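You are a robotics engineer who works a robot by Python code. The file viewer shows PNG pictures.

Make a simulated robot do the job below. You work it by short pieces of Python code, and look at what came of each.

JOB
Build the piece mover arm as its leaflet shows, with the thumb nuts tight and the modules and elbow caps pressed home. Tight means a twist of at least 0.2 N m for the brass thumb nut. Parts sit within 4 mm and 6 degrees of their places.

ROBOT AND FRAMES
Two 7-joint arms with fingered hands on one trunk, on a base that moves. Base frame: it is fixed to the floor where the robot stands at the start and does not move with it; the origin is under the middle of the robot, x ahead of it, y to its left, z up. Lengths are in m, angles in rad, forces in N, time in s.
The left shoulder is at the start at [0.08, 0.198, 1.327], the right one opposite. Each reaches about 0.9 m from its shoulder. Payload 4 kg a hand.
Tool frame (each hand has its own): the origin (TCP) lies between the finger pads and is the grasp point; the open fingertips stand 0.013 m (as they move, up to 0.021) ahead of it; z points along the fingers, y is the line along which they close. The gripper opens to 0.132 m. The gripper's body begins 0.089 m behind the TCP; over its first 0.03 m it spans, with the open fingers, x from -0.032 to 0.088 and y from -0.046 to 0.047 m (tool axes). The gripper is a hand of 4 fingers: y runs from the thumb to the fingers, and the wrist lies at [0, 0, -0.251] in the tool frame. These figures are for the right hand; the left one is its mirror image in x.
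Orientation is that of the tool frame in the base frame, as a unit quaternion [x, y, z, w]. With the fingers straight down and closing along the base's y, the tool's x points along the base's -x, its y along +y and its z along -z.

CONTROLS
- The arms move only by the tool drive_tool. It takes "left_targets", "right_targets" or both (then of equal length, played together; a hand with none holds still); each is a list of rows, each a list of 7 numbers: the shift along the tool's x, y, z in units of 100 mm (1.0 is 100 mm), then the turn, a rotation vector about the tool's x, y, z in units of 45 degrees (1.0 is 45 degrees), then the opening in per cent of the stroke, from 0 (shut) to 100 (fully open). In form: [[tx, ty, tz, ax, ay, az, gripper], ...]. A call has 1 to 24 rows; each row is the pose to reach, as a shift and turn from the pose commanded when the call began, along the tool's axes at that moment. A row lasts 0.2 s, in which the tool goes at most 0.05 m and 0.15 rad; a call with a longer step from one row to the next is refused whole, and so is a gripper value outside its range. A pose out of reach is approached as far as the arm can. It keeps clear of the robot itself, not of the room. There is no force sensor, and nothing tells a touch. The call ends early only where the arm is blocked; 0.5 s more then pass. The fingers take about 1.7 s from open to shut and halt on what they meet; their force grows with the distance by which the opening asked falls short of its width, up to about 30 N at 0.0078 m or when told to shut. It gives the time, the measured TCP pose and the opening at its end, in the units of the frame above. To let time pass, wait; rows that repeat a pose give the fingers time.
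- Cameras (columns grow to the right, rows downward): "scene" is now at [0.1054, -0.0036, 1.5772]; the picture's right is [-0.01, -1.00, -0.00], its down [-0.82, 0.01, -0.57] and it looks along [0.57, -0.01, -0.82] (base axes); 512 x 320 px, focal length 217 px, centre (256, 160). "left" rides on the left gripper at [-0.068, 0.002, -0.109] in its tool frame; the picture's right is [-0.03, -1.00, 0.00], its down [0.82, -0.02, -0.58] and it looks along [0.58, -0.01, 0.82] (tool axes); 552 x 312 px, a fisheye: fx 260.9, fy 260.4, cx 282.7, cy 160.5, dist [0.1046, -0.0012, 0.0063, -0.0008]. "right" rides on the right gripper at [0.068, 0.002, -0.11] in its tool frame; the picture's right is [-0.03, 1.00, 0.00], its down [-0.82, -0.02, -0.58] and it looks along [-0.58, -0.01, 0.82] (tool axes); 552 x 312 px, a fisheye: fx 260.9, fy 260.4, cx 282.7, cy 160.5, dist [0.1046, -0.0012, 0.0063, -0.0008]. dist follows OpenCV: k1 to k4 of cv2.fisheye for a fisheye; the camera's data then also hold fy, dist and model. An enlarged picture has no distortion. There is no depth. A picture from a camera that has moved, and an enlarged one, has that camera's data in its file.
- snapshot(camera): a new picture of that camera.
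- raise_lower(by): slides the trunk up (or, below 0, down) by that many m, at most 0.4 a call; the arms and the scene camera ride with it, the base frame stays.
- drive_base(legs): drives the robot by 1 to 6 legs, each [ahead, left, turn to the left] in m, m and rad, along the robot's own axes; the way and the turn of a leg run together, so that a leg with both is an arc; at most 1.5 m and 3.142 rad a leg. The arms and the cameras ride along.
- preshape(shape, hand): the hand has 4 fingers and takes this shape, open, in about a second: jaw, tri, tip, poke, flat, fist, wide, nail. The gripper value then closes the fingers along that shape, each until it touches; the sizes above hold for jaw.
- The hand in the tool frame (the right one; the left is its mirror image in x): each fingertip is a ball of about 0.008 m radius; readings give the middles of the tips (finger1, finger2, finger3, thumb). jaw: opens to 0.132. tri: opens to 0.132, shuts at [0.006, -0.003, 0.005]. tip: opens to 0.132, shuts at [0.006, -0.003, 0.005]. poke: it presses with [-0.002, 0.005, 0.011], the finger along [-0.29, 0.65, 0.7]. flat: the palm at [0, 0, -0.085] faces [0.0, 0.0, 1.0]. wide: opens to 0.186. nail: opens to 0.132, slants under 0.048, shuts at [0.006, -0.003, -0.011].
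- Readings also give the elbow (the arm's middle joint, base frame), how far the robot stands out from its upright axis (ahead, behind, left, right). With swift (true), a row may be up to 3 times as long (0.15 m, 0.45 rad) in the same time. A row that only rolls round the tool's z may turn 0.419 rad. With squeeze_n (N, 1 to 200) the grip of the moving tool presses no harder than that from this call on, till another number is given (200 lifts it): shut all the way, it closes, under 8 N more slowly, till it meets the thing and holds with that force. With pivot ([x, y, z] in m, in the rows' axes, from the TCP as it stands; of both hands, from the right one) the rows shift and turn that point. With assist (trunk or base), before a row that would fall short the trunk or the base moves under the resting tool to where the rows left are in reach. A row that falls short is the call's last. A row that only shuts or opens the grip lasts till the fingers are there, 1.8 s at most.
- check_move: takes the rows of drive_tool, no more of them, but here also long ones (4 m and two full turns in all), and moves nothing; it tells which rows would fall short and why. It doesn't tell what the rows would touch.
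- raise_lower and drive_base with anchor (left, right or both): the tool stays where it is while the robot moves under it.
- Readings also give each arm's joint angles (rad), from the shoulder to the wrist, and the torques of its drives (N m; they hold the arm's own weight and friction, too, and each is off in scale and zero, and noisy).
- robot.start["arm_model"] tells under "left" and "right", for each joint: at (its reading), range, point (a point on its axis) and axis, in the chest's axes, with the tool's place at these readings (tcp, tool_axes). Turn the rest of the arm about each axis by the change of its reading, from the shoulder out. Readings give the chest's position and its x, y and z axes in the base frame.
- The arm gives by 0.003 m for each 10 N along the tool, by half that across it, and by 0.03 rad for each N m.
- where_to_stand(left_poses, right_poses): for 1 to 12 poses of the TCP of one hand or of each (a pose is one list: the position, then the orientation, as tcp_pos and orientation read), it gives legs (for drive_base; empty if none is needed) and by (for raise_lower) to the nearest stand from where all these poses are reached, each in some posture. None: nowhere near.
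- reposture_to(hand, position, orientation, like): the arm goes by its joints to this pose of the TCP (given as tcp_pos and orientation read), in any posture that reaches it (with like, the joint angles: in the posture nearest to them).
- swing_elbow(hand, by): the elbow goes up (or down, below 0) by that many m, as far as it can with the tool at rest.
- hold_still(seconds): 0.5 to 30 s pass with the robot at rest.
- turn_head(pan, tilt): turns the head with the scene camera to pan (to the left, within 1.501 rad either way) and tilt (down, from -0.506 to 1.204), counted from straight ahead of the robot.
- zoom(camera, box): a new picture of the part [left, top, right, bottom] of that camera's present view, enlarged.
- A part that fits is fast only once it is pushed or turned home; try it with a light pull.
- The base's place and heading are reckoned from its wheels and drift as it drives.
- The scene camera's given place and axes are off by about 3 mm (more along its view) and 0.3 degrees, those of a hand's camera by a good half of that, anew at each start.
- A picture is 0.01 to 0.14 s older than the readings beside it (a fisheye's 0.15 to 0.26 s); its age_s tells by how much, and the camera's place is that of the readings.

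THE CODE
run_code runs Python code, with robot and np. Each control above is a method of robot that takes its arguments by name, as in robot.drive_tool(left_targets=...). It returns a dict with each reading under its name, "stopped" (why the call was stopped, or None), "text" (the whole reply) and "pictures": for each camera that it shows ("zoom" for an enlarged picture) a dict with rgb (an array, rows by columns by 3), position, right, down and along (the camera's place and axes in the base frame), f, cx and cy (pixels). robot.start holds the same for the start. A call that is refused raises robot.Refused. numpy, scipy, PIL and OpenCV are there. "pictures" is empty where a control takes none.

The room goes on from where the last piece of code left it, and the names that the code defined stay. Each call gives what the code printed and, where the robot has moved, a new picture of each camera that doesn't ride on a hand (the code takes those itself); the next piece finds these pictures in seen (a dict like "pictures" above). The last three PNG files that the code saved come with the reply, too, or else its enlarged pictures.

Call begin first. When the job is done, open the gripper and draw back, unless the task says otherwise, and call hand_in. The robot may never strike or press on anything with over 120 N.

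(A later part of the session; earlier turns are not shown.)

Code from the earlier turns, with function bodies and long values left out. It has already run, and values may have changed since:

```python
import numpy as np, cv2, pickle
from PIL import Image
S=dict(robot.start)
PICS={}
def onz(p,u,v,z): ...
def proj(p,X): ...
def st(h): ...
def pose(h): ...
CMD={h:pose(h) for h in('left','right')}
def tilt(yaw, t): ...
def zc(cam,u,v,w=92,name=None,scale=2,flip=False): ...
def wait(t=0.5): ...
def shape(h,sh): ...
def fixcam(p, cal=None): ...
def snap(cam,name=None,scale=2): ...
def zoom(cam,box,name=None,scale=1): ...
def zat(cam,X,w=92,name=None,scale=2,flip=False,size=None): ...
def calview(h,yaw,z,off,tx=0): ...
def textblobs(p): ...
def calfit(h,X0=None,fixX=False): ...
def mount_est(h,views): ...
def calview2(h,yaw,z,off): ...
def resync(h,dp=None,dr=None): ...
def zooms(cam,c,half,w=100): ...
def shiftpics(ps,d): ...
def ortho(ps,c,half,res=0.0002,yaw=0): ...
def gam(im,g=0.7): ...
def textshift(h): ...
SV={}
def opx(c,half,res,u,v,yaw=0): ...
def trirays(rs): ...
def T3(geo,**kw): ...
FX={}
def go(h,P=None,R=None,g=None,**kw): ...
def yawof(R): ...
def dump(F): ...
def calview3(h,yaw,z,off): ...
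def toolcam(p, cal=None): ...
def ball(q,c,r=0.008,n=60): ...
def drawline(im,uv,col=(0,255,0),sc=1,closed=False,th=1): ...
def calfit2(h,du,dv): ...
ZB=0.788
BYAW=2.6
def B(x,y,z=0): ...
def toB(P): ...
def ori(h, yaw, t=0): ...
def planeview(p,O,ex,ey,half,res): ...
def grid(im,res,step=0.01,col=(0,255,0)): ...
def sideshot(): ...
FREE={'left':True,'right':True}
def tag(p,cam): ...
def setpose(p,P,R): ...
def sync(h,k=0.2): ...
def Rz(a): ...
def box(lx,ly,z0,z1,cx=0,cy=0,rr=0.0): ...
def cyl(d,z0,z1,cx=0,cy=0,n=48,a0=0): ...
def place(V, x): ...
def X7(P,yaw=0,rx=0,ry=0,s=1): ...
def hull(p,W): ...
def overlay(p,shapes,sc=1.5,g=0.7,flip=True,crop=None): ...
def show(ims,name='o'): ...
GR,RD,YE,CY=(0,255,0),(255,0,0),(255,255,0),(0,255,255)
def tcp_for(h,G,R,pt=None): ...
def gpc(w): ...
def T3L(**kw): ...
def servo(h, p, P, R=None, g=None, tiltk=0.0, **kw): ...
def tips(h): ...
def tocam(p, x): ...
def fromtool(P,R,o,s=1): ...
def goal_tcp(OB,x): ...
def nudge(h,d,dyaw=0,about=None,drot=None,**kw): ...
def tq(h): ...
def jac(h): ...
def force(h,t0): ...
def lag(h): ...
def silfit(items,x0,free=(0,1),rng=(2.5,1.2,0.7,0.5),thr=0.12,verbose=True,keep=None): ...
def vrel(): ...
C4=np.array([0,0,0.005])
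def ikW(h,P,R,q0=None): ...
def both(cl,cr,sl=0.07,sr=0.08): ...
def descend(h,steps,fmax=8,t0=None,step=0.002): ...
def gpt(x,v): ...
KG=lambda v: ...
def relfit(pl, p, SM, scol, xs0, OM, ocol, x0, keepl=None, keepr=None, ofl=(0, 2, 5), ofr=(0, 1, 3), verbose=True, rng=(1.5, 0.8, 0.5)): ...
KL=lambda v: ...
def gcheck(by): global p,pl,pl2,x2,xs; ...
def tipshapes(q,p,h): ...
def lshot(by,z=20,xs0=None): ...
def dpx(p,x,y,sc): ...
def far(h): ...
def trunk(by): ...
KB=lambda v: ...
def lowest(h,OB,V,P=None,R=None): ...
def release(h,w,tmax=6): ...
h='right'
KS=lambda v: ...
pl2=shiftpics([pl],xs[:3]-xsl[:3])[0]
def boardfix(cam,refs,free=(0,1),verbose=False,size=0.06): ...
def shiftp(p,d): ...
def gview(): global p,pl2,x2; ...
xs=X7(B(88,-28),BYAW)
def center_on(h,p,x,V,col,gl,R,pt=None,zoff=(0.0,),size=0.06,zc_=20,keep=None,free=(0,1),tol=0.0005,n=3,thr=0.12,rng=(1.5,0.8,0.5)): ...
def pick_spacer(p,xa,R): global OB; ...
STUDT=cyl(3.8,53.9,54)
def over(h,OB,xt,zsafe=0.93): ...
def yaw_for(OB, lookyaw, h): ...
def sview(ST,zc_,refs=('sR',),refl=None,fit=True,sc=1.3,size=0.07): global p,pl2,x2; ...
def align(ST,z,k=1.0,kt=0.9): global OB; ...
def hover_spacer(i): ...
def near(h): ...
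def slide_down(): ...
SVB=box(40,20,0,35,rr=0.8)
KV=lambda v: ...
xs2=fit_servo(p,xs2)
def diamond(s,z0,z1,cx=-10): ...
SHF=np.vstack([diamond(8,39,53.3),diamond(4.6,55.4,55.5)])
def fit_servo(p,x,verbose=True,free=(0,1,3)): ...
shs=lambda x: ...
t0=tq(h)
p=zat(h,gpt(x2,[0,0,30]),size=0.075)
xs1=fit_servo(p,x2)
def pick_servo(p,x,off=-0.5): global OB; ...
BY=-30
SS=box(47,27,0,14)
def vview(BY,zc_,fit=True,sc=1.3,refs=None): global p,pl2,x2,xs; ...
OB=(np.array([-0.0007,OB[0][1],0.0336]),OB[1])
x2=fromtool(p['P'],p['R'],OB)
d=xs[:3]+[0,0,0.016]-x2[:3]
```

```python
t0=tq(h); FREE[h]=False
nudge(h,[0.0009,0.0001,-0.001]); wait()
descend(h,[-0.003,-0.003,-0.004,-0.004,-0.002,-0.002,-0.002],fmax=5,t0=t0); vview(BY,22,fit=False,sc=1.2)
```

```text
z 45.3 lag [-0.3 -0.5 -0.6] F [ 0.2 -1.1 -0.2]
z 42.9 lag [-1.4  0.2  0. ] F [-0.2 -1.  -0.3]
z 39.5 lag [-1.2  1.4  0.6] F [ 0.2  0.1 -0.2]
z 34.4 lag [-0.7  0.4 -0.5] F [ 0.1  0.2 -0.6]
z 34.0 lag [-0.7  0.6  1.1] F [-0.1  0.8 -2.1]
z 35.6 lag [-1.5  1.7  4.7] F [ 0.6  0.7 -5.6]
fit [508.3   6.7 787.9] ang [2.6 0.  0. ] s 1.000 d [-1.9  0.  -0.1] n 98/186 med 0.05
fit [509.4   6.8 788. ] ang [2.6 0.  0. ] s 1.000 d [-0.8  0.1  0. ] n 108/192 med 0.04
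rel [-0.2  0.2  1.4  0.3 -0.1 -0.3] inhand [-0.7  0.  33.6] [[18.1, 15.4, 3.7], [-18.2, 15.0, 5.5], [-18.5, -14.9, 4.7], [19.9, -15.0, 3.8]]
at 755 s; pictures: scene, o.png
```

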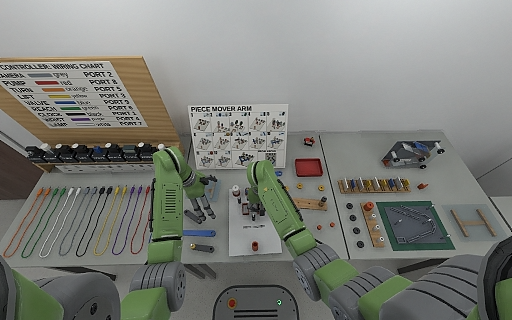

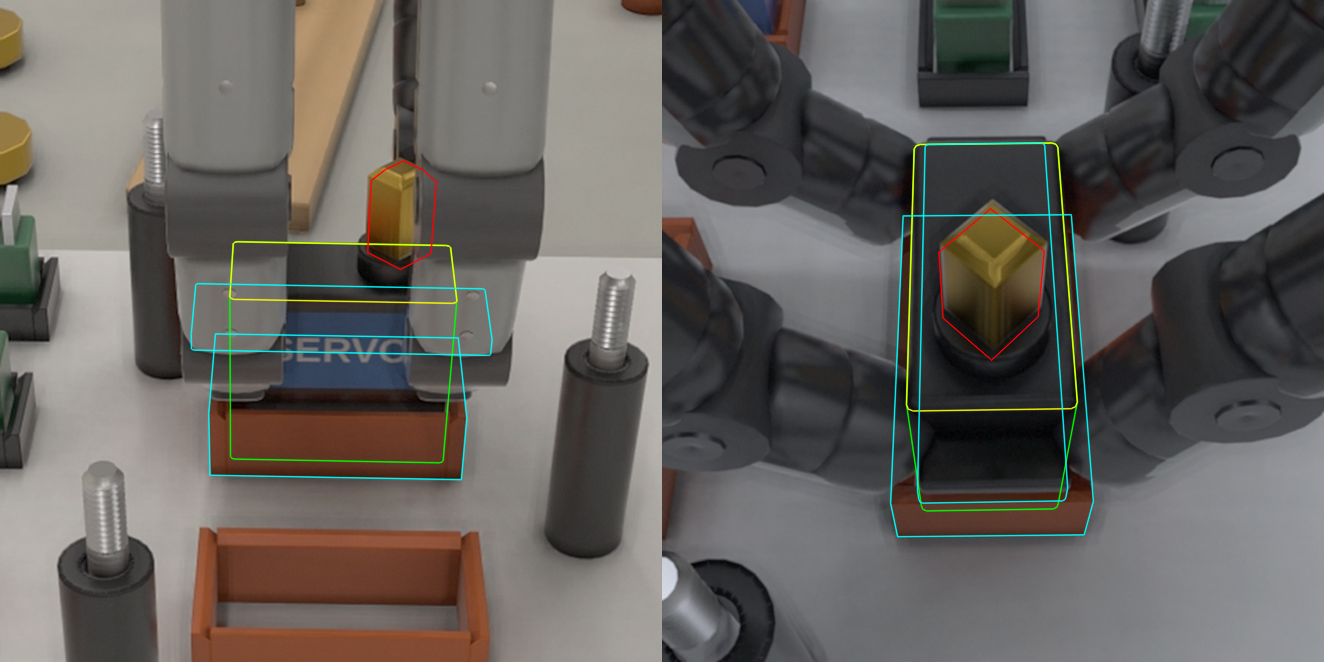

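```python
descend(h,[-0.003,-0.003,-0.002],fmax=17,t0=t0)
def unload(h):
    l=lag(h)[2]/1000; nudge(h,[0,0,max(0,l-0.0005)],step=0.004)
unload(h); release(h,0.028,3); assert np.abs(np.array(S[h+'_fingertips'])[:,1]).min()>0.019
nudge(h,[-0.0005,0,0.02],step=0.006); nudge(h,[0,0,0.04],step=0.012); FREE[h]=True; wait(); sync(h,0.3)
def seatview(BY):
    k='sR' if BY<0 else 'sL'; dl=boardfix('left',[k],(0,2),True,0.08); pl=shiftp(zat('left',B(10,BY,25),size=0.085),dl); x=X7(B(10,BY),BYAW)
    return overlay(pl,shs(x)+[(place(SS,x),CY)],1.2)
im=seatview(BY)
R=ori(h,xs2[3]); go(h,[0.45,-0.12,0.92],R,step=0.03); go(h,tcp_for(h,gpt(xs2,[0,0,75]),R,C4),R,g=gpc(0.034),step=0.02); wait(0.6); sync(h,0.3)
p=zat(h,gpt(xs2,[0,0,30]),size=0.075); xs2=fit_servo(p,xs2)
show([im,overlay(p,shs(xs2),1.2)])
```

```text
z 35.2 lag [-1.2  1.8  7.3] F [  2.5   1.  -10.3]
z 32.9 lag [-1.1  0.7  8. ] F [  2.7   2.8 -14.4]
z 32.5 lag [-1.   0.9  9.6] F [  4.8   3.4 -17.5]
released after 0 [[18.3, 21.6, 5.1], [-18.4, 21.1, 5.3], [-17.9, -21.8, 4.7], [18.9, -22.1, 6.0]]
fit [508.1   6.7 788.3] ang [2.6 0.  0. ] s 1.000 d [-2.1  0.   0.3] n 119/186 med 0.04
fit [ 383.7 -206.8  781. ] ang [-7.6  0.   0. ] s 1.000 d [-0.2  0.1  0. ] n 76/104 med 0.11
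at 768 s; pictures: scene, o.png
```

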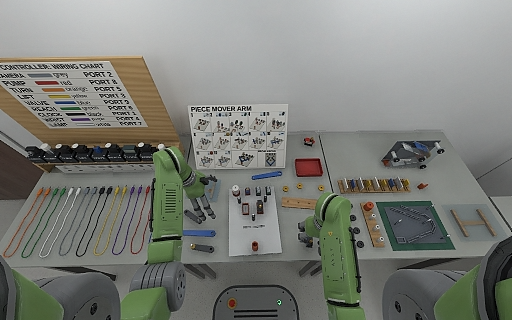

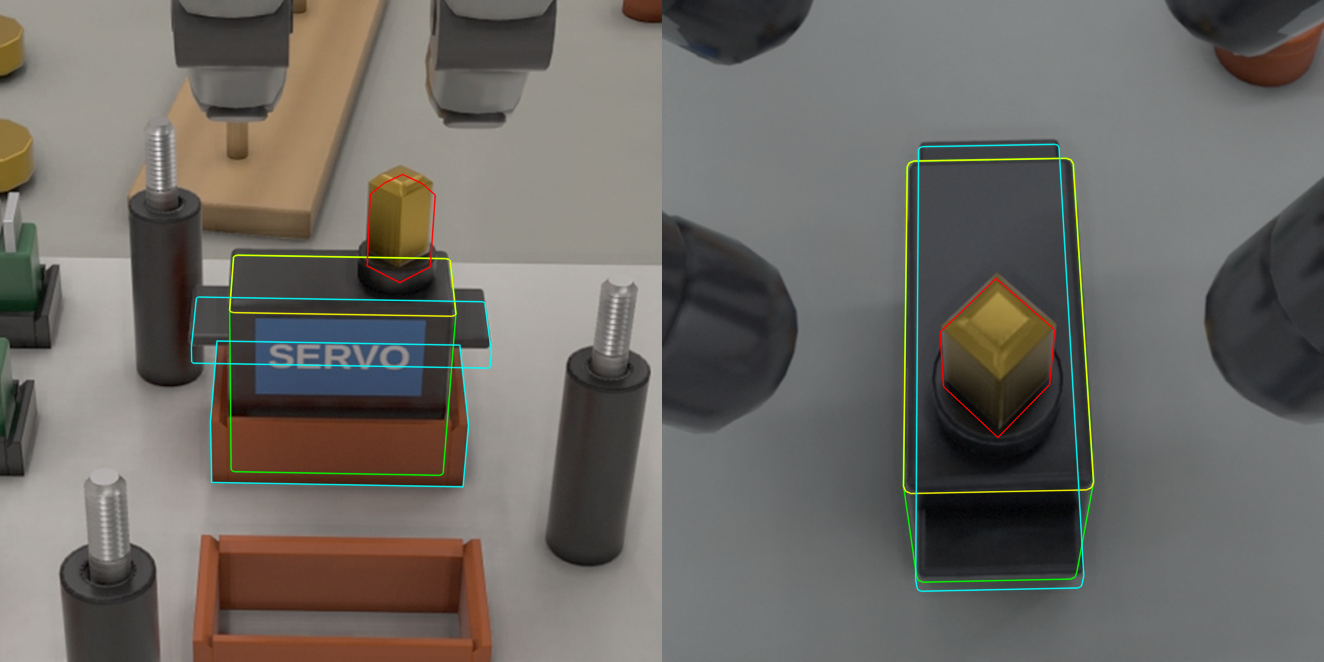

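```python
ZT=0.780
SVB=box(40,20,0,36,rr=0.8); SVT=box(40,20,35.9,36,rr=0.8); SVTAB=box(54,18,26,29,rr=0.5); SHF=np.vstack([diamond(8,42,55),diamond(4.6,57.1,57.2)])
xs2[2]=ZT; xs2=fit_servo(p,xs2); show(overlay(p,shs(xs2),1.0),'o2')
pick_servo(p,xs2,-0.8)
```

```text
fit [ 383.5 -206.8  780. ] ang [-7.4  0.   0. ] s 1.000 d [-0.   0.1  0. ] n 80/104 med 0.08
fit [ 384.  -206.8  780. ] ang [-7.5  0.   0. ] s 1.000 d [-0.  0.  0.] n 65/104 med 0.07
fit [ 385.2 -206.6  780. ] ang [-8.2  0.   0. ] s 1.000 d [0.9 0.1 0. ] n 65/102 med 0.10
err [ 1.4807 -0.4203  0.3217]
fit [ 385.2 -207.4  780. ] ang [-8.  0.  0.] s 1.000 d [0.9 0.1 0. ] n 65/102 med 0.09
err [ 0.7321 -0.4759 -0.4056]
fit [ 384.8 -206.9  780. ] ang [-7.5  0.   0. ] s 1.000 d [0.  0.1 0. ] n 58/102 med 0.08
err [-0.8595  0.5164 -0.1193]
[[17.6, 16.1, 3.7], [-18.3, 15.7, 3.4], [-17.2, -14.8, 3.7], [18.9, -14.2, 4.6]]
fit [ 385.5 -207.   780. ] ang [-9.1  0.   0. ] s 1.000 d [ 0.  -0.2  0. ] n 56/102 med 0.07
[-0.4853  0.4329 34.0262] [0.1196 0.0178 8.8914]
[[17.6, 16.1, 3.7], [-18.3, 15.7, 3.4], [-17.2, -14.8, 3.7], [18.9, -14.2, 4.6]]
at 779 s; pictures: scene, o2.png, o.png
```

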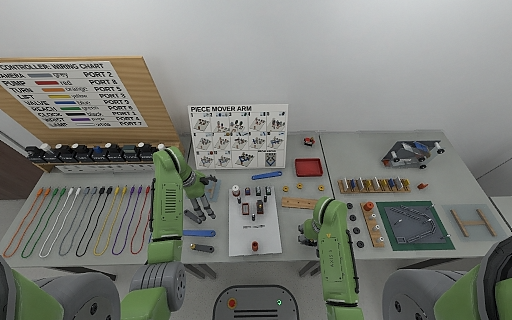

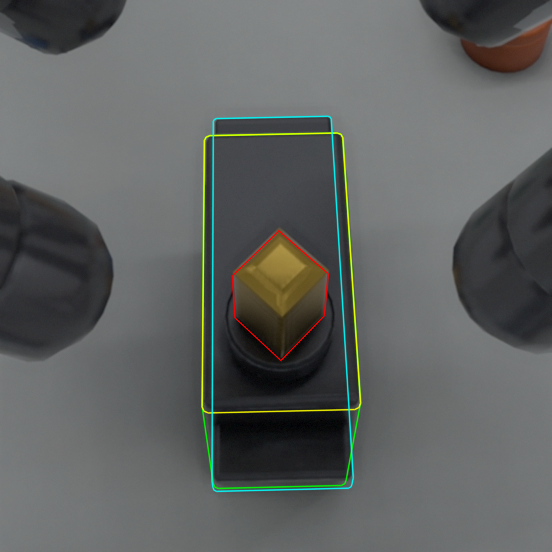

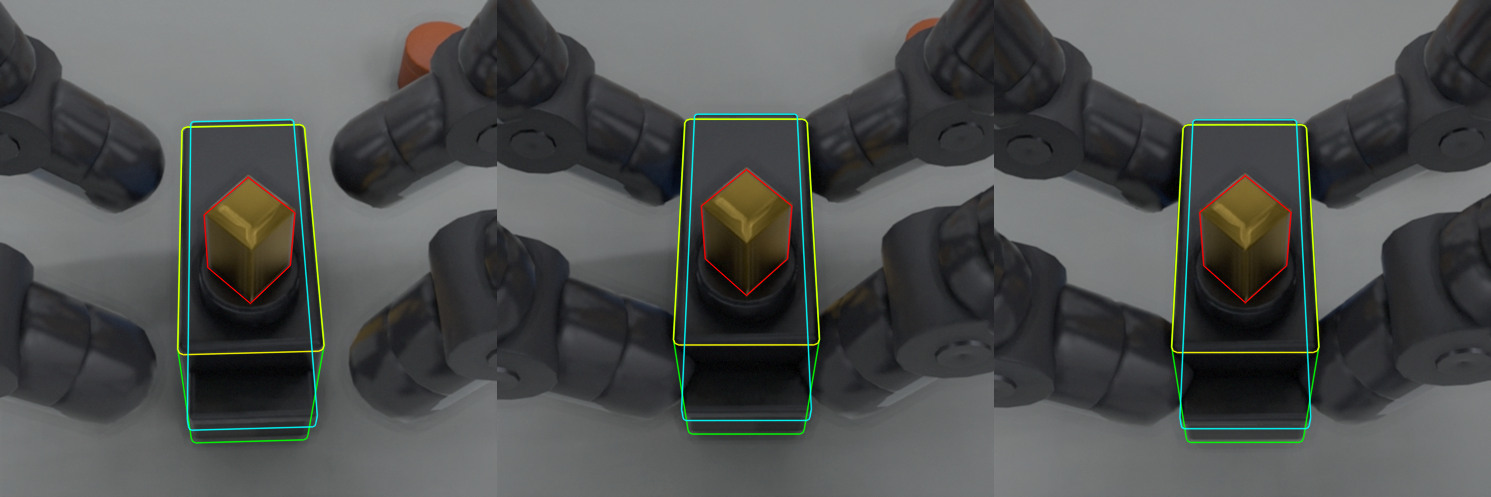

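```python
go('left',[0.52,0.215,0.905],ori('left',-90+BYAW,16),step=0.02)
BY=30; over(h,OB,X7(B(10,BY,32),BYAW),0.92)
vview(BY,30,fit=False)
d=xs[:3]+[0,0,0.0165]-x2[:3]; d[:2]*=0.8; nudge(h,d,xs[3]-x2[3],about=x2[:3],step=0.005); wait(0.6); vview(BY,22,fit=False)
```

```text
right t=787.6 [0.5175 0.0365 0.8552] z [-0.0037  0.0042 -1.    ] yaw 3.8 w 0.0171 q [-0.548  0.218  0.171  1.318  2.423  2.108  1.333]
fit [508.1   6.7 788.3] ang [2.6 0.  0. ] s 1.000 d [-2.1  0.   0.3] n 182/186 med 0.06
fit [510.2   7.3 788. ] ang [2.6 0.  0. ] s 1.000 d [-0.   0.6  0. ] n 88/199 med 0.07
rel [-0.4 -0.5 33.2 -0.3  0.1  0.2] inhand [-0.5  0.4 34. ] [[17.6, 16.1, 3.7], [-17.9, 15.2, 4.2], [-17.2, -14.8, 3.7], [17.9, -14.1, 4.8]]
fit [508.1   6.7 788.4] ang [2.6 0.  0. ] s 1.000 d [-2.1  0.   0.4] n 124/186 med 0.04
fit [510.    7.2 788. ] ang [2.6 0.  0. ] s 1.000 d [-0.2  0.5  0. ] n 84/195 med 0.03
rel [ 0.1 -0.7 15.5  0.4 -0.   0.3] inhand [-0.5  0.4 34. ] [[17.6, 16.1, 3.7], [-17.9, 15.2, 4.2], [-17.2, -14.8, 3.7], [17.9, -14.1, 4.8]]
at 789 s; pictures: scene, o.png
```

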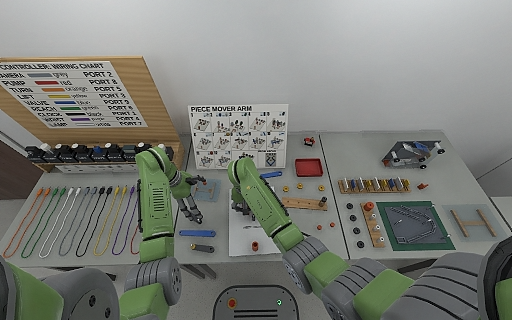

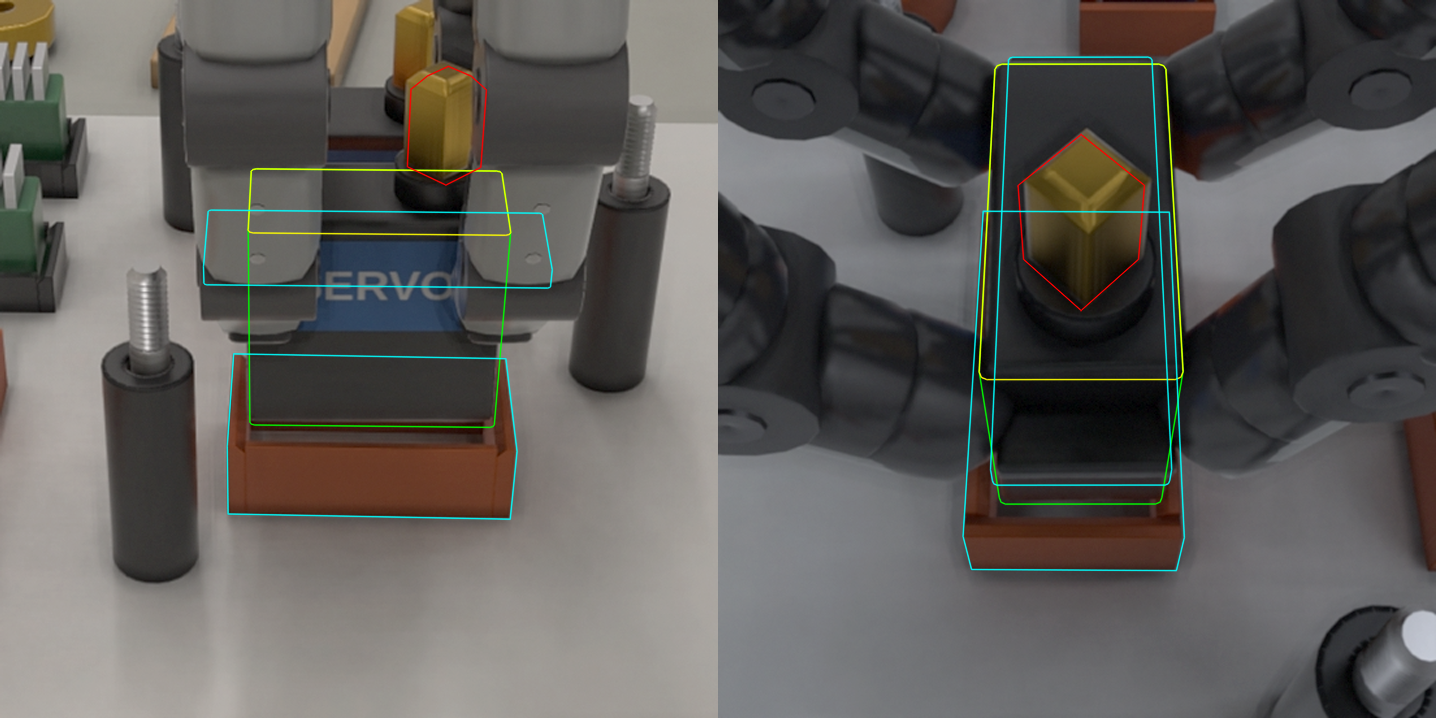

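```python
t0=tq(h); FREE[h]=False
nudge(h,[-0.0006,0.0006,-0.001]); wait()
descend(h,[-0.003,-0.003,-0.004,-0.004,-0.002,-0.002,-0.002],fmax=5,t0=t0)
assert pose(h)[0][2]-ZB<0.0365
descend(h,[-0.003,-0.003,-0.002],fmax=16,t0=t0)
unload(h); release(h,0.027,3); assert np.abs(np.array(S[h+'_fingertips'])[:,1]).min()>0.019
nudge(h,[-0.0005,0,0.02],step=0.006); nudge(h,[0,0,0.04],step=0.012); FREE[h]=True; wait(); sync(h,0.3)
im=seatview(BY)
go(h,[0.50,-0.2,0.93],ori(h,0),step=0.03)
# survey the deck with the left hand
geo=([0.60,0.225,ZT+0.016],(0.075,0.09),0.0002)
for nm,yaw,P in (('b',-90,[0.60,0.25,0.92]),('a',0,[0.575,0.225,0.92])):
    go('left',P,ori('left',yaw),g=100,step=0.03); wait(0.8); sync('left',0.3); st('left')
    SV[nm]=zooms('left',geo[0],geo[1])
    Image.fromarray(gam(ortho(SV[nm],*geo))).save('o%s.png'%nm)
show(im)
```

```text
z 45.7 lag [-1.4  0.4  0. ] F [-0.2  0.9 -0.2]
z 43.4 lag [-0.4 -0.3  0.7] F [0.  0.  0.1]
z 40.7 lag [ 0.1 -1.9  2. ] F [-0.2 -0.1  0.2]
z 34.6 lag [-0.5 -0.1 -0.1] F [0.1 0.2 0.1]
z 33.6 lag [-0.2  0.6  0.9] F [ 0.2  1.3 -1.7]
z 33.2 lag [-0.2  0.6  2.5] F [ 1.1  0.7 -5.4]
z 32.5 lag [ 0.5 -1.2  4.8] F [  2.8   1.5 -10.4]
z 32.7 lag [0.4 0.9 8. ] F [  3.5   2.4 -14.3]
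z 32.6 lag [0.5 0.9 9.9] F [  4.    3.3 -16.2]
released after 0 [[18.2, 21.3, 6.2], [-18.3, 20.6, 5.4], [-18.7, -21.3, 5.5], [19.2, -21.0, 6.1]]
fit [508.1   6.7 788.4] ang [2.6 0.  0. ] s 1.000 d [-2.1  0.   0.4] n 122/186 med 0.04
left t=811.1 [0.5991 0.2488 0.921 ] z [-0.0015 -0.0013 -1.    ] yaw 90.0 w 0.1318 q [ 0.106  0.086  0.658  1.051  2.334  2.248 -0.915]
left t=815.2 [0.5751 0.2246 0.9211] z [ 0.0022  0.0018 -1.    ] yaw 179.8 w 0.1318 q [0.058 0.061 0.504 1.306 2.25  2.374 0.62 ]
at 815 s; pictures: scene, ob.png, oa.png, o.png
```

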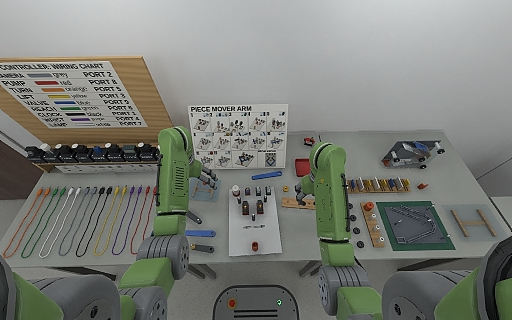

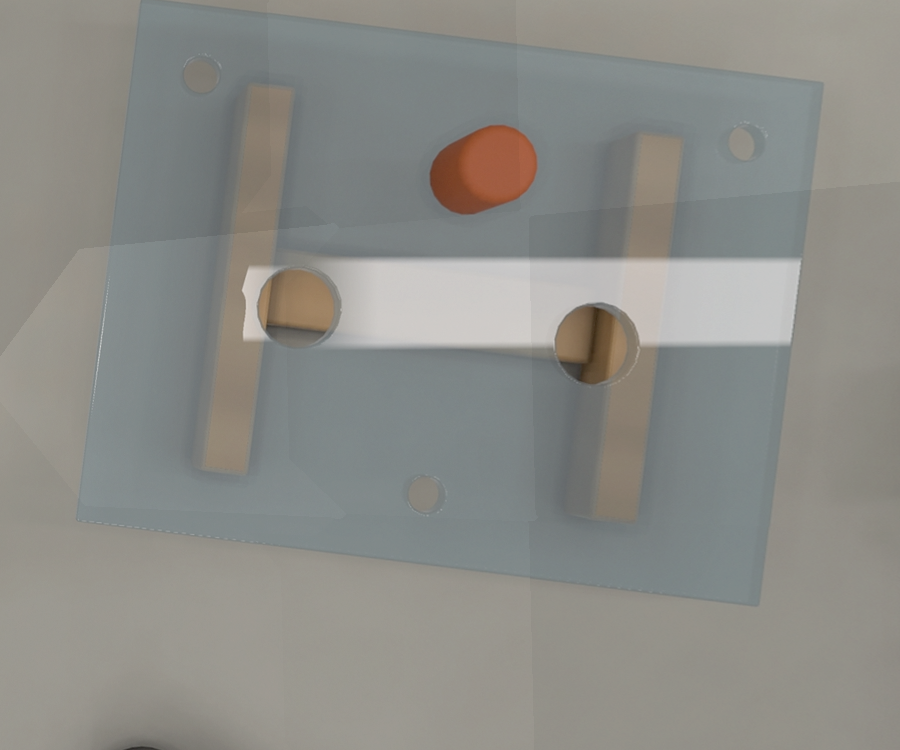

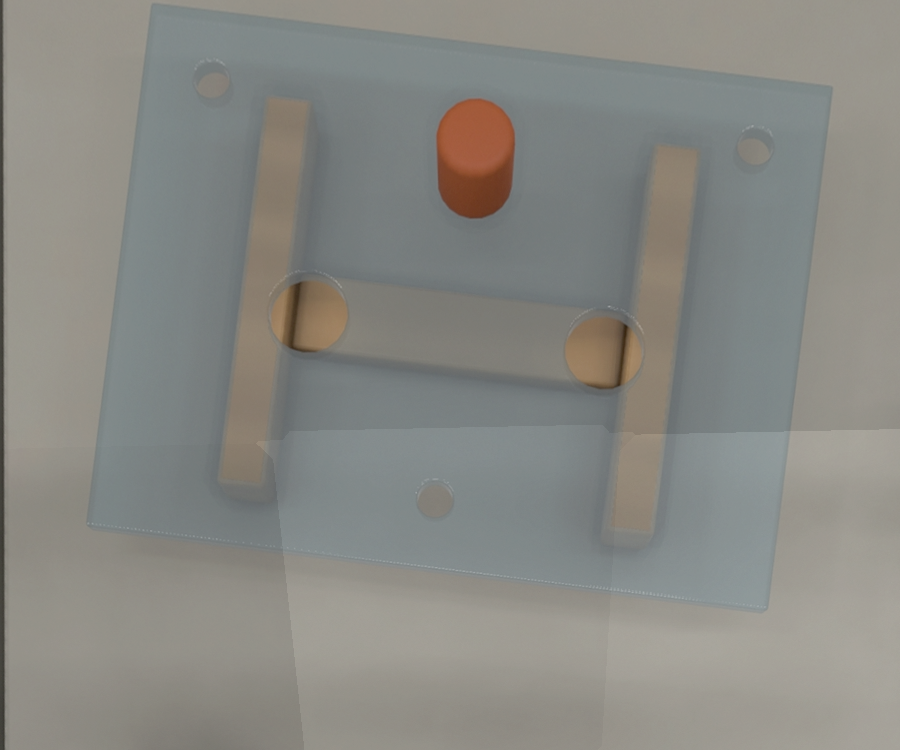

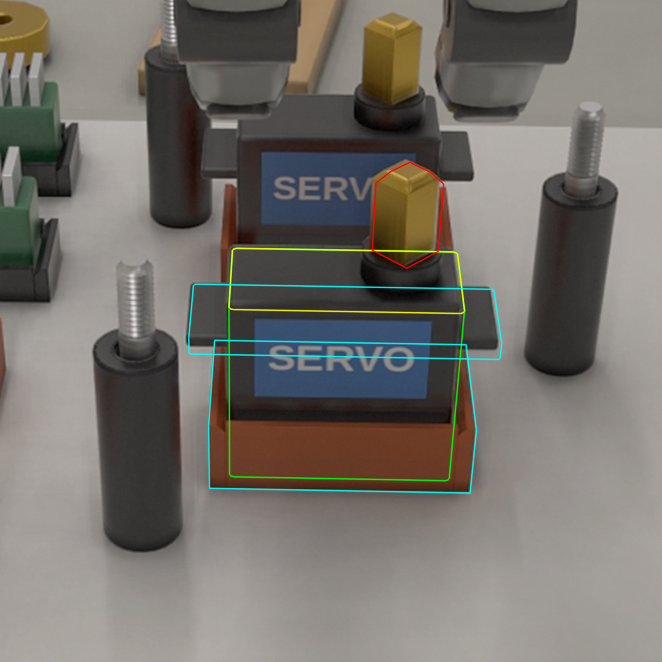

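```python
F=dict(dTL=dict(a=(152,3),b=(142,-1)),dTR=dict(a=(833,86),b=(824,82)),dBL=dict(a=(87,521),b=(79,520)),dBR=dict(a=(768,606),b=(760,606)),
 hL=dict(a=(211,78),b=(202,74)),hR=dict(a=(756,145),b=(747,141)),hM=dict(a=(435,498),b=(427,495)),gL=dict(a=(308,311),b=(300,307)),gR=dict(a=(605,347),b=(597,343)),
 ktop=dict(a=(475,137),b=(499,164)),kbot=dict(a=(475,182),b=(467,178)))
dump(F)
yd=np.degrees(np.arctan2(*(FX['hL']-FX['hR'])[[1,0]]))-90; Od=(FX['hL']+FX['hR'])/2-Rz(yd).apply([0.044,0,0]); print(yd,Od)
for k in F: print(k,(Rz(yd).inv().apply(FX[k]-Od)*1000).round(1))
```

```text
dTL [676.6 285.7 792.3] h 12.3 [0.4, 0.4]
dTR [659.5 147.5 792.7] h 12.7 [0.29, 0.29]
dBL [571.  298.6 793.7] h 13.7 [0.49, 0.49]
dBR [553.7 161.2 794.2] h 14.2 [0.54, 0.54]
hL [661.2 273.6 792.6] h 12.6 [0.33, 0.33]
hR [647.6 163.1 792.7] h 12.7 [0.3, 0.3]
hM [575.9 228.2 793.2] h 13.2 [0.34, 0.34]
gL [613.9 253.9 792.9] h 12.9 [0.27, 0.27]
gR [606.6 193.7 793. ] h 13.0 [0.26, 0.26]
ktop [640.  220.2 808.1] h 28.1 [0.22, 0.22]
kbot [640.  220.  792.9] h 12.9 [0.26, 0.26]
-7.044780267013323 [0.6107 0.2238 0.7926]
dTL [57.8 69.6 -0.4]
dTR [ 57.8 -69.7   0.1]
dBL [-48.6  69.4   1.1]
dBR [-49.  -69.1   1.5]
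hL [44.  55.7 -0.1]
hR [ 44.  -55.7   0.1]
hM [-35.2   0.1   0.6]
gL [-0.6 30.3  0.3]
gR [ -0.5 -30.3   0.3]
ktop [29.5  0.1 15.5]
kbot [29.5 -0.1  0.3]
at 815 s; pictures: none, as the robot has not moved
```

```python
h='left'
snap('left','l',2); go('left',[0.52,0.15,0.93],step=0.03); wait(); z=zoom('scene',[140,115,230,190],'z',2)
```

```text
at 817 s; pictures: scene, l.png, z.png
```

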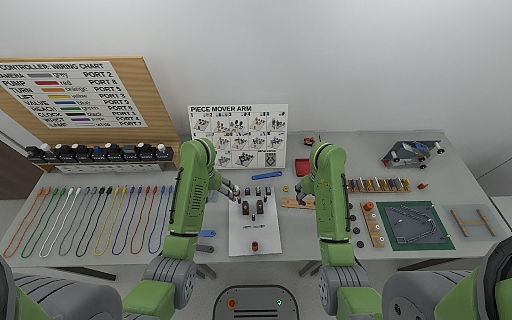

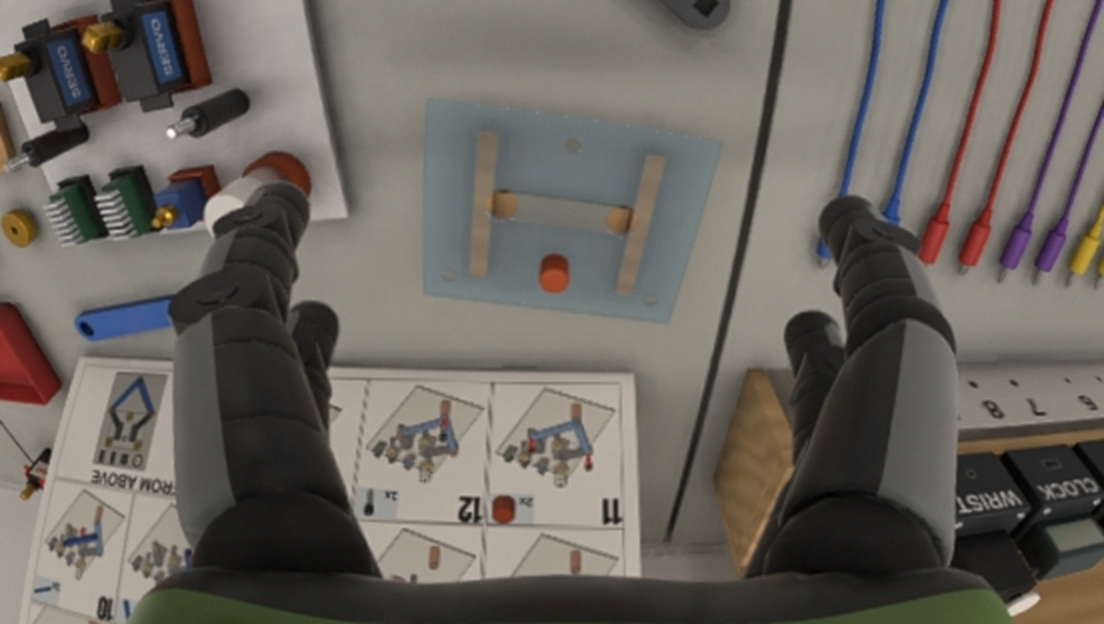

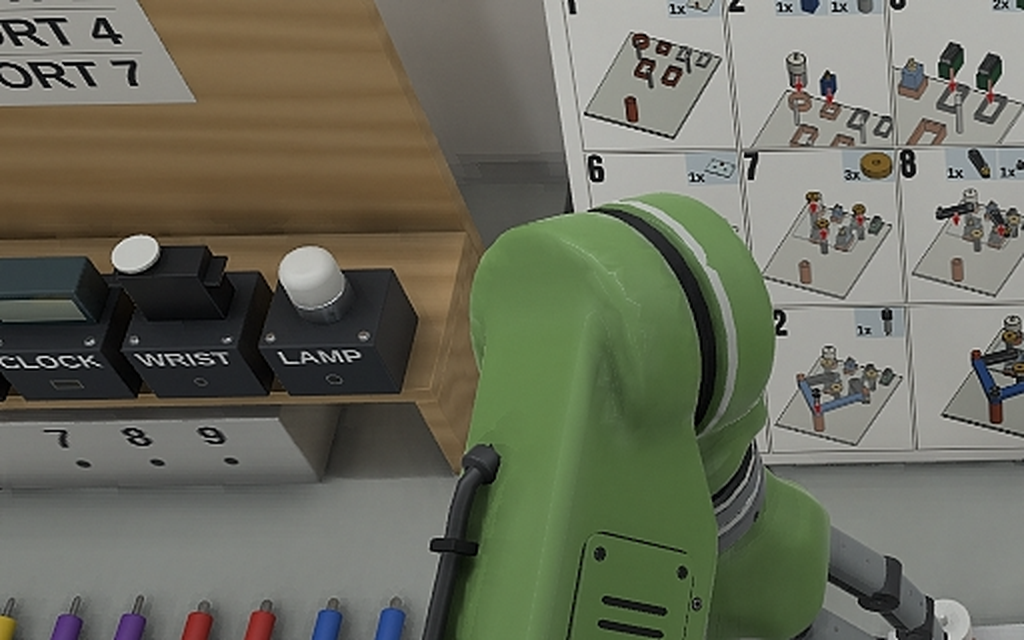

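```python
print('shelf foot',onz(PICS['l'],750/2,370/2,ZT),'leaflet foot',onz(PICS['l'],635/2,373/2,ZT))
KN=cyl(14,0,16); xd=X7([0.6107,0.2238,ZT+0.0155],-7.04); KNOB=cyl(14,0,16,cx=29.5)
R=ori(h,xd[3]-90,20); G=gpt(xd,[29.5,0,11.5]); print(ikW(h,tcp_for(h,G,R),R))
go(h,tcp_for(h,G+[-0.02,0,0.09],R),R,g=gpc(0.03),step=0.03); sync(h,0.3)
go(h,tcp_for(h,G+[0,0,0.028],R),R,step=0.015); wait(0.6); sync(h,0.3); st(h)
p=zat(h,G,size=0.07); xk=silfit([(p,KN,'orange')],X7(gpt(xd,[29.5,0,0])),(0,1)); silfit([(p,KN,'orange')],xk,(0,1,2))
show(overlay(p,[(place(KN,xk),GR)],1.2)); snap('left','l',2)
```

```text
shelf foot [0.7217 0.3488 0.78  ] leaflet foot [0.7248 0.2721 0.78  ]
(array([ 0.156 ,  0.6971, -0.2113,  0.9194,  2.8623,  1.8229, -0.8874]), np.float64(0.04981824460882352))
left t=822.3 [0.6407 0.2047 0.8464] z [-0.0454 -0.337  -0.9404] yaw 82.9 w 0.0303 q [ 0.175  0.487  0.227  0.75   2.857  1.911 -0.934]
fit [640.4 222.  795.5] ang [0. 0. 0.] s 1.000 d [0.4 1.8 0. ] n 46/74 med 0.15
fit [640.4 222.2 795.9] ang [0. 0. 0.] s 1.000 d [0.  0.3 0.4] n 46/74 med 0.17
at 822 s; pictures: scene, o.png, l.png
```

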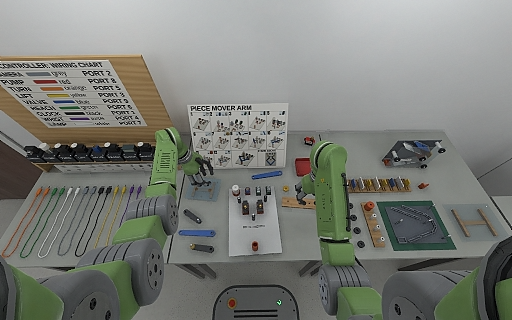

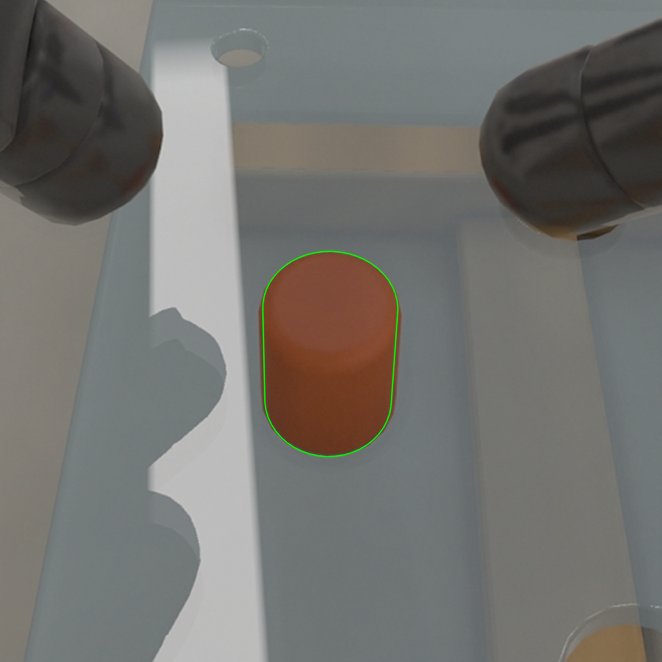

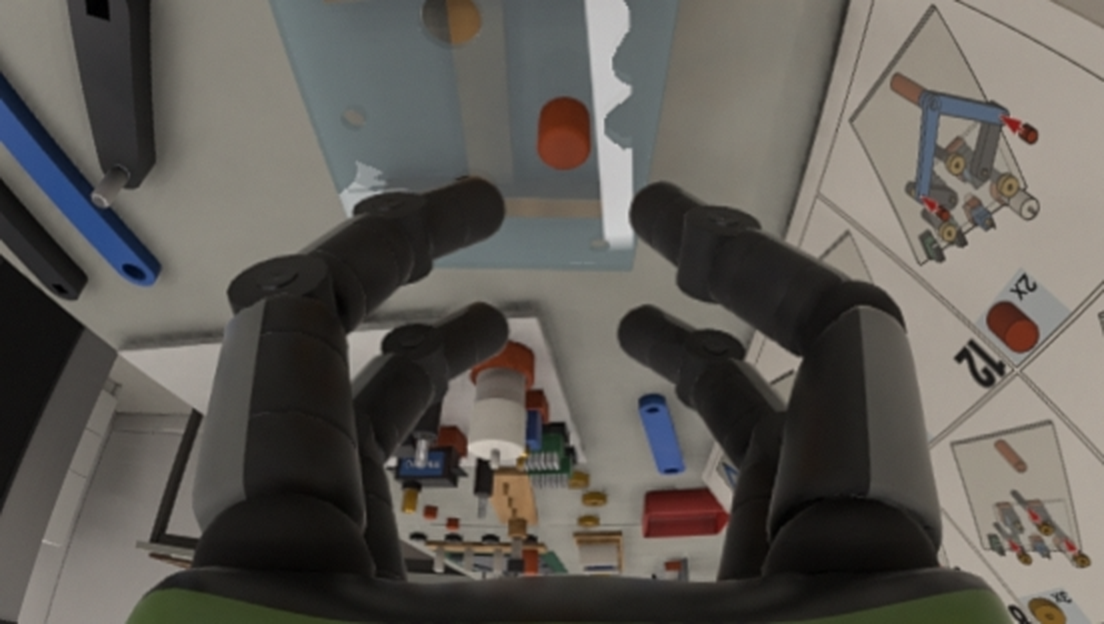

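```python
nudge('left',[0,0,0.06],step=0.02); nudge('right',[0,0,0.05],step=0.02); trunk(-0.06)
KN=np.vstack([cyl(14.8,0,14.5),cyl(12.5,15.9,16)])
G=gpt(xk,[0,0,11.5]); print(ikW(h,tcp_for(h,G,R),R))
go(h,tcp_for(h,G+[0,0,0.025],R),R,g=gpc(0.024),step=0.015); wait(0.6); sync(h,0.3); st(h)
p=zat(h,G,size=0.07); xk=silfit([(p,KN,'orange')],xk,(0,1)); silfit([(p,KN,'orange')],xk,(0,1,2))
t0=tq(h)
p,xk=center_on(h,p,xk,KN,'orange',[0,0,11.8],R,zoff=(0.008,0.0),zc_=8,size=0.07); print(force(h,t0)); st(h)
show(overlay(p,[(place(KN,xk),GR)],1.2))
```

```text
left [-0.4316 -0.6449 -1.4184]
right [ 2.3702  0.54   -1.2   ]
chest [0.2474, -0.0637, 1.3487]
(array([ 0.176 ,  0.4861,  0.1866,  0.8962,  2.7834,  2.054 , -0.9735]), np.float64(1.6669761738506046e-06))
left t=827.6 [0.6393 0.2056 0.8444] z [-0.0454 -0.337  -0.9404] yaw 82.9 w 0.0231 q [ 0.176  0.447  0.251  0.953  2.717  2.173 -1.019]
fit [640.  221.7 795.5] ang [0. 0. 0.] s 1.000 d [-0.4 -0.2  0. ] n 74/74 med 0.02
fit [640.  221.7 795.4] ang [0. 0. 0.] s 1.000 d [-0.  -0.  -0.1] n 74/74 med 0.03
err [ 0.1  0.8 -0.1] [640.2 221.8 795.5]
err [-0.1 -0.7 -0.4] [640.3 221.7 795.5]
err [-0.2  0.3  0.7] [639.8 222.2 795.5]
[ 0.6182 -0.2826 -0.805 ]
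left t=832.6 [0.6384 0.207  0.8172] z [-0.042  -0.3389 -0.9399] yaw 82.7 w 0.0231 q [ 0.18   0.476  0.19   0.906  2.784  2.058 -0.981]
at 833 s; pictures: scene, o.png
```

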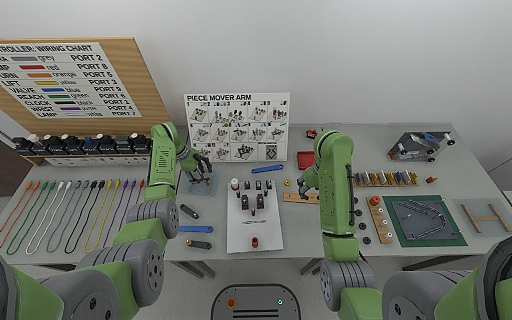

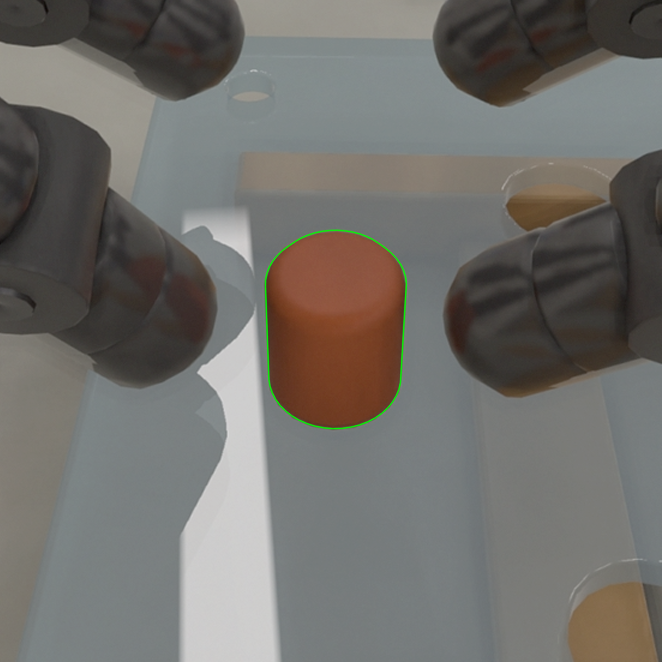

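```python
xd[:3]=xk[:3]-Rz(xd[3]).apply([0.0295,0,0])
DK=box(105,138,-4,0,cx=4.5); DKT=box(105,138,-0.01,0,cx=4.5); HOL=[cyl(8,-0.01,0,44,55),cyl(8,-0.01,0,44,-55),cyl(8,-0.01,0,-34,0),cyl(16.5,-0.01,0,0,30),cyl(16.5,-0.01,0,0,-30)]
KNOB=KN+[0.0295,0,0]
shd=lambda x:[(place(DKT,x),GR),(place(KNOB,x),GR)]+[(place(V,x),YE) for V in HOL]
def dshot(x=None,w=260):
    p=snap(h); xx=fromtool(p['P'],p['R'],OB) if x is None else x
    u,v=proj(p,gpt(xx,[5,0,0])); p=zc(h,u,v,w); return p,xx
go(h,g=gpc(0.008),squeeze_n=25); wait(1.0); print(tips(h))
p=zat(h,gpt(xk,[0,0,8]),size=0.06); xk=silfit([(p,KN,'orange')],xk,(0,1),rng=(1.2,0.6,0.4)); xd[:3]=xk[:3]-Rz(xd[3]).apply([0.0295,0,0]); OB=tocam(p,xd)
p,xx=dshot(); im0=overlay(p,shd(xx),1.3)
nudge(h,[0,0,0.007],step=0.002); wait(4.0); print(tips(h))
p,xx=dshot(); show([im0,overlay(p,shd(xx),1.3)])
```

```text
[[-19.1, 12.8, 4.9], [18.4, 6.7, 2.3], [18.2, -6.9, 2.9], [-17.6, -12.8, 4.8]]
fit [639.6 221.8 795.5] ang [0. 0. 0.] s 1.000 d [-0.2 -0.4  0. ] n 54/76 med 0.06
[[-17.8, 14.2, 4.2], [18.3, 7.2, 2.5], [18.2, -6.9, 2.9], [-18.0, -12.5, 4.9]]
at 840 s; pictures: scene, o.png
```

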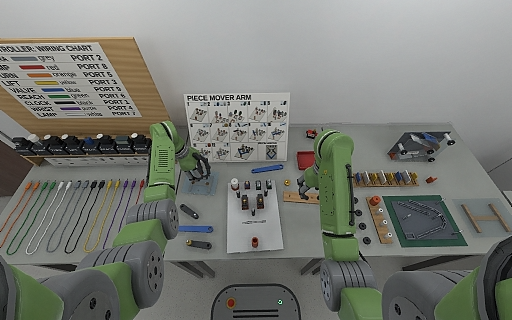

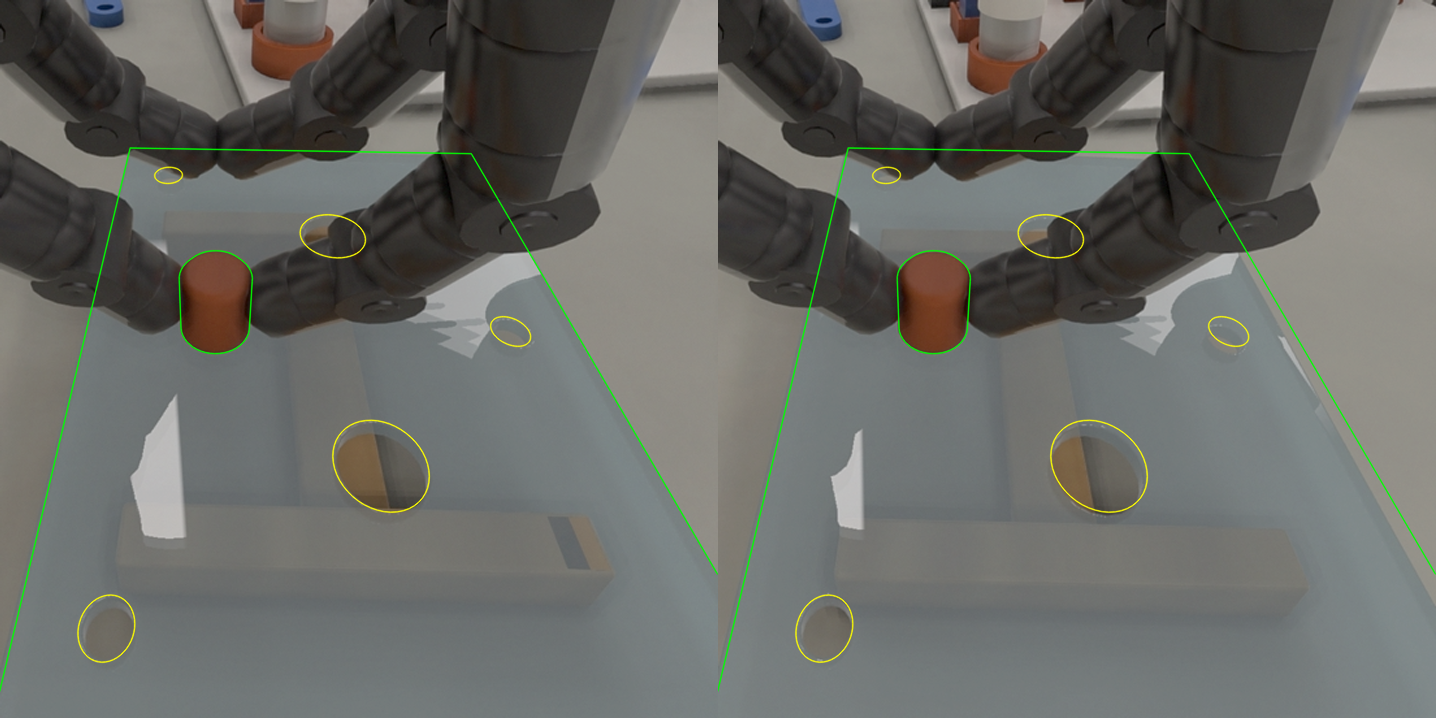

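```python
xx[5]-=2.2; xx[:3]=gpt(fromtool(p['P'],p['R'],OB),[29.5,0,11])-(gpt(xx,[29.5,0,11])-xx[:3]); OB=tocam(p,xx)
go(h,[CMD[h][0][0],CMD[h][0][1],0.905],step=0.01)
go('right',[0.51,-0.16,0.905],ori('right',90+BYAW,15),g=100,step=0.03)
P,R=goal_tcp(OB,X7(B(0,0,95),BYAW)); go(h,P,R,step=0.015,astep=0.05); wait(); sync(h,0.4)
P,R=goal_tcp(OB,X7(B(0,0,72),BYAW)); go(h,P,R,step=0.008); wait(0.8); sync(h,0.3); st(h); sync('right',0.3); print(tips(h))
dl=boardfix('left',['sL','ring'],(0,1),True,0.08); dr=boardfix('right',['sR'],(0,1),True,0.08)
pl=shiftp(dshot(w=260)[0],dl); pr=shiftp(zat('right',B(5,-10,65),size=0.17),dr); xx=fromtool(pl['P'],pl['R'],OB); print(toB(xx[:3]),xx[3:6])
sts=[(place(STUDT,X7(B(*s))),CY) for s in((44,55),(44,-55),(-34,0))]
show([overlay(pl,shd(xx)+sts,1.35),overlay(pr,shd(xx)+sts,1.35)])
```

```text
left t=851.7 [ 0.5408 -0.0077  0.8827] z [-0.0166 -0.3504 -0.9364] yaw 92.5 w 0.0068 q [-0.286  0.084  0.368  1.449  2.686  2.255 -0.375]
[[-18.3, 14.5, 5.9], [17.9, 7.5, 2.9], [17.5, -7.2, 4.2], [-17.6, -11.8, 6.0]]
few edges 0
fit [510.5   7.6 788. ] ang [2.6 0.  0. ] s 1.000 d [0.3 0.9 0. ] n 118/189 med 0.04
[ 0.1007 -1.1095 72.2649] [ 2.7818 -0.1018 -0.0967]
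at 852 s; pictures: scene, o.png
```

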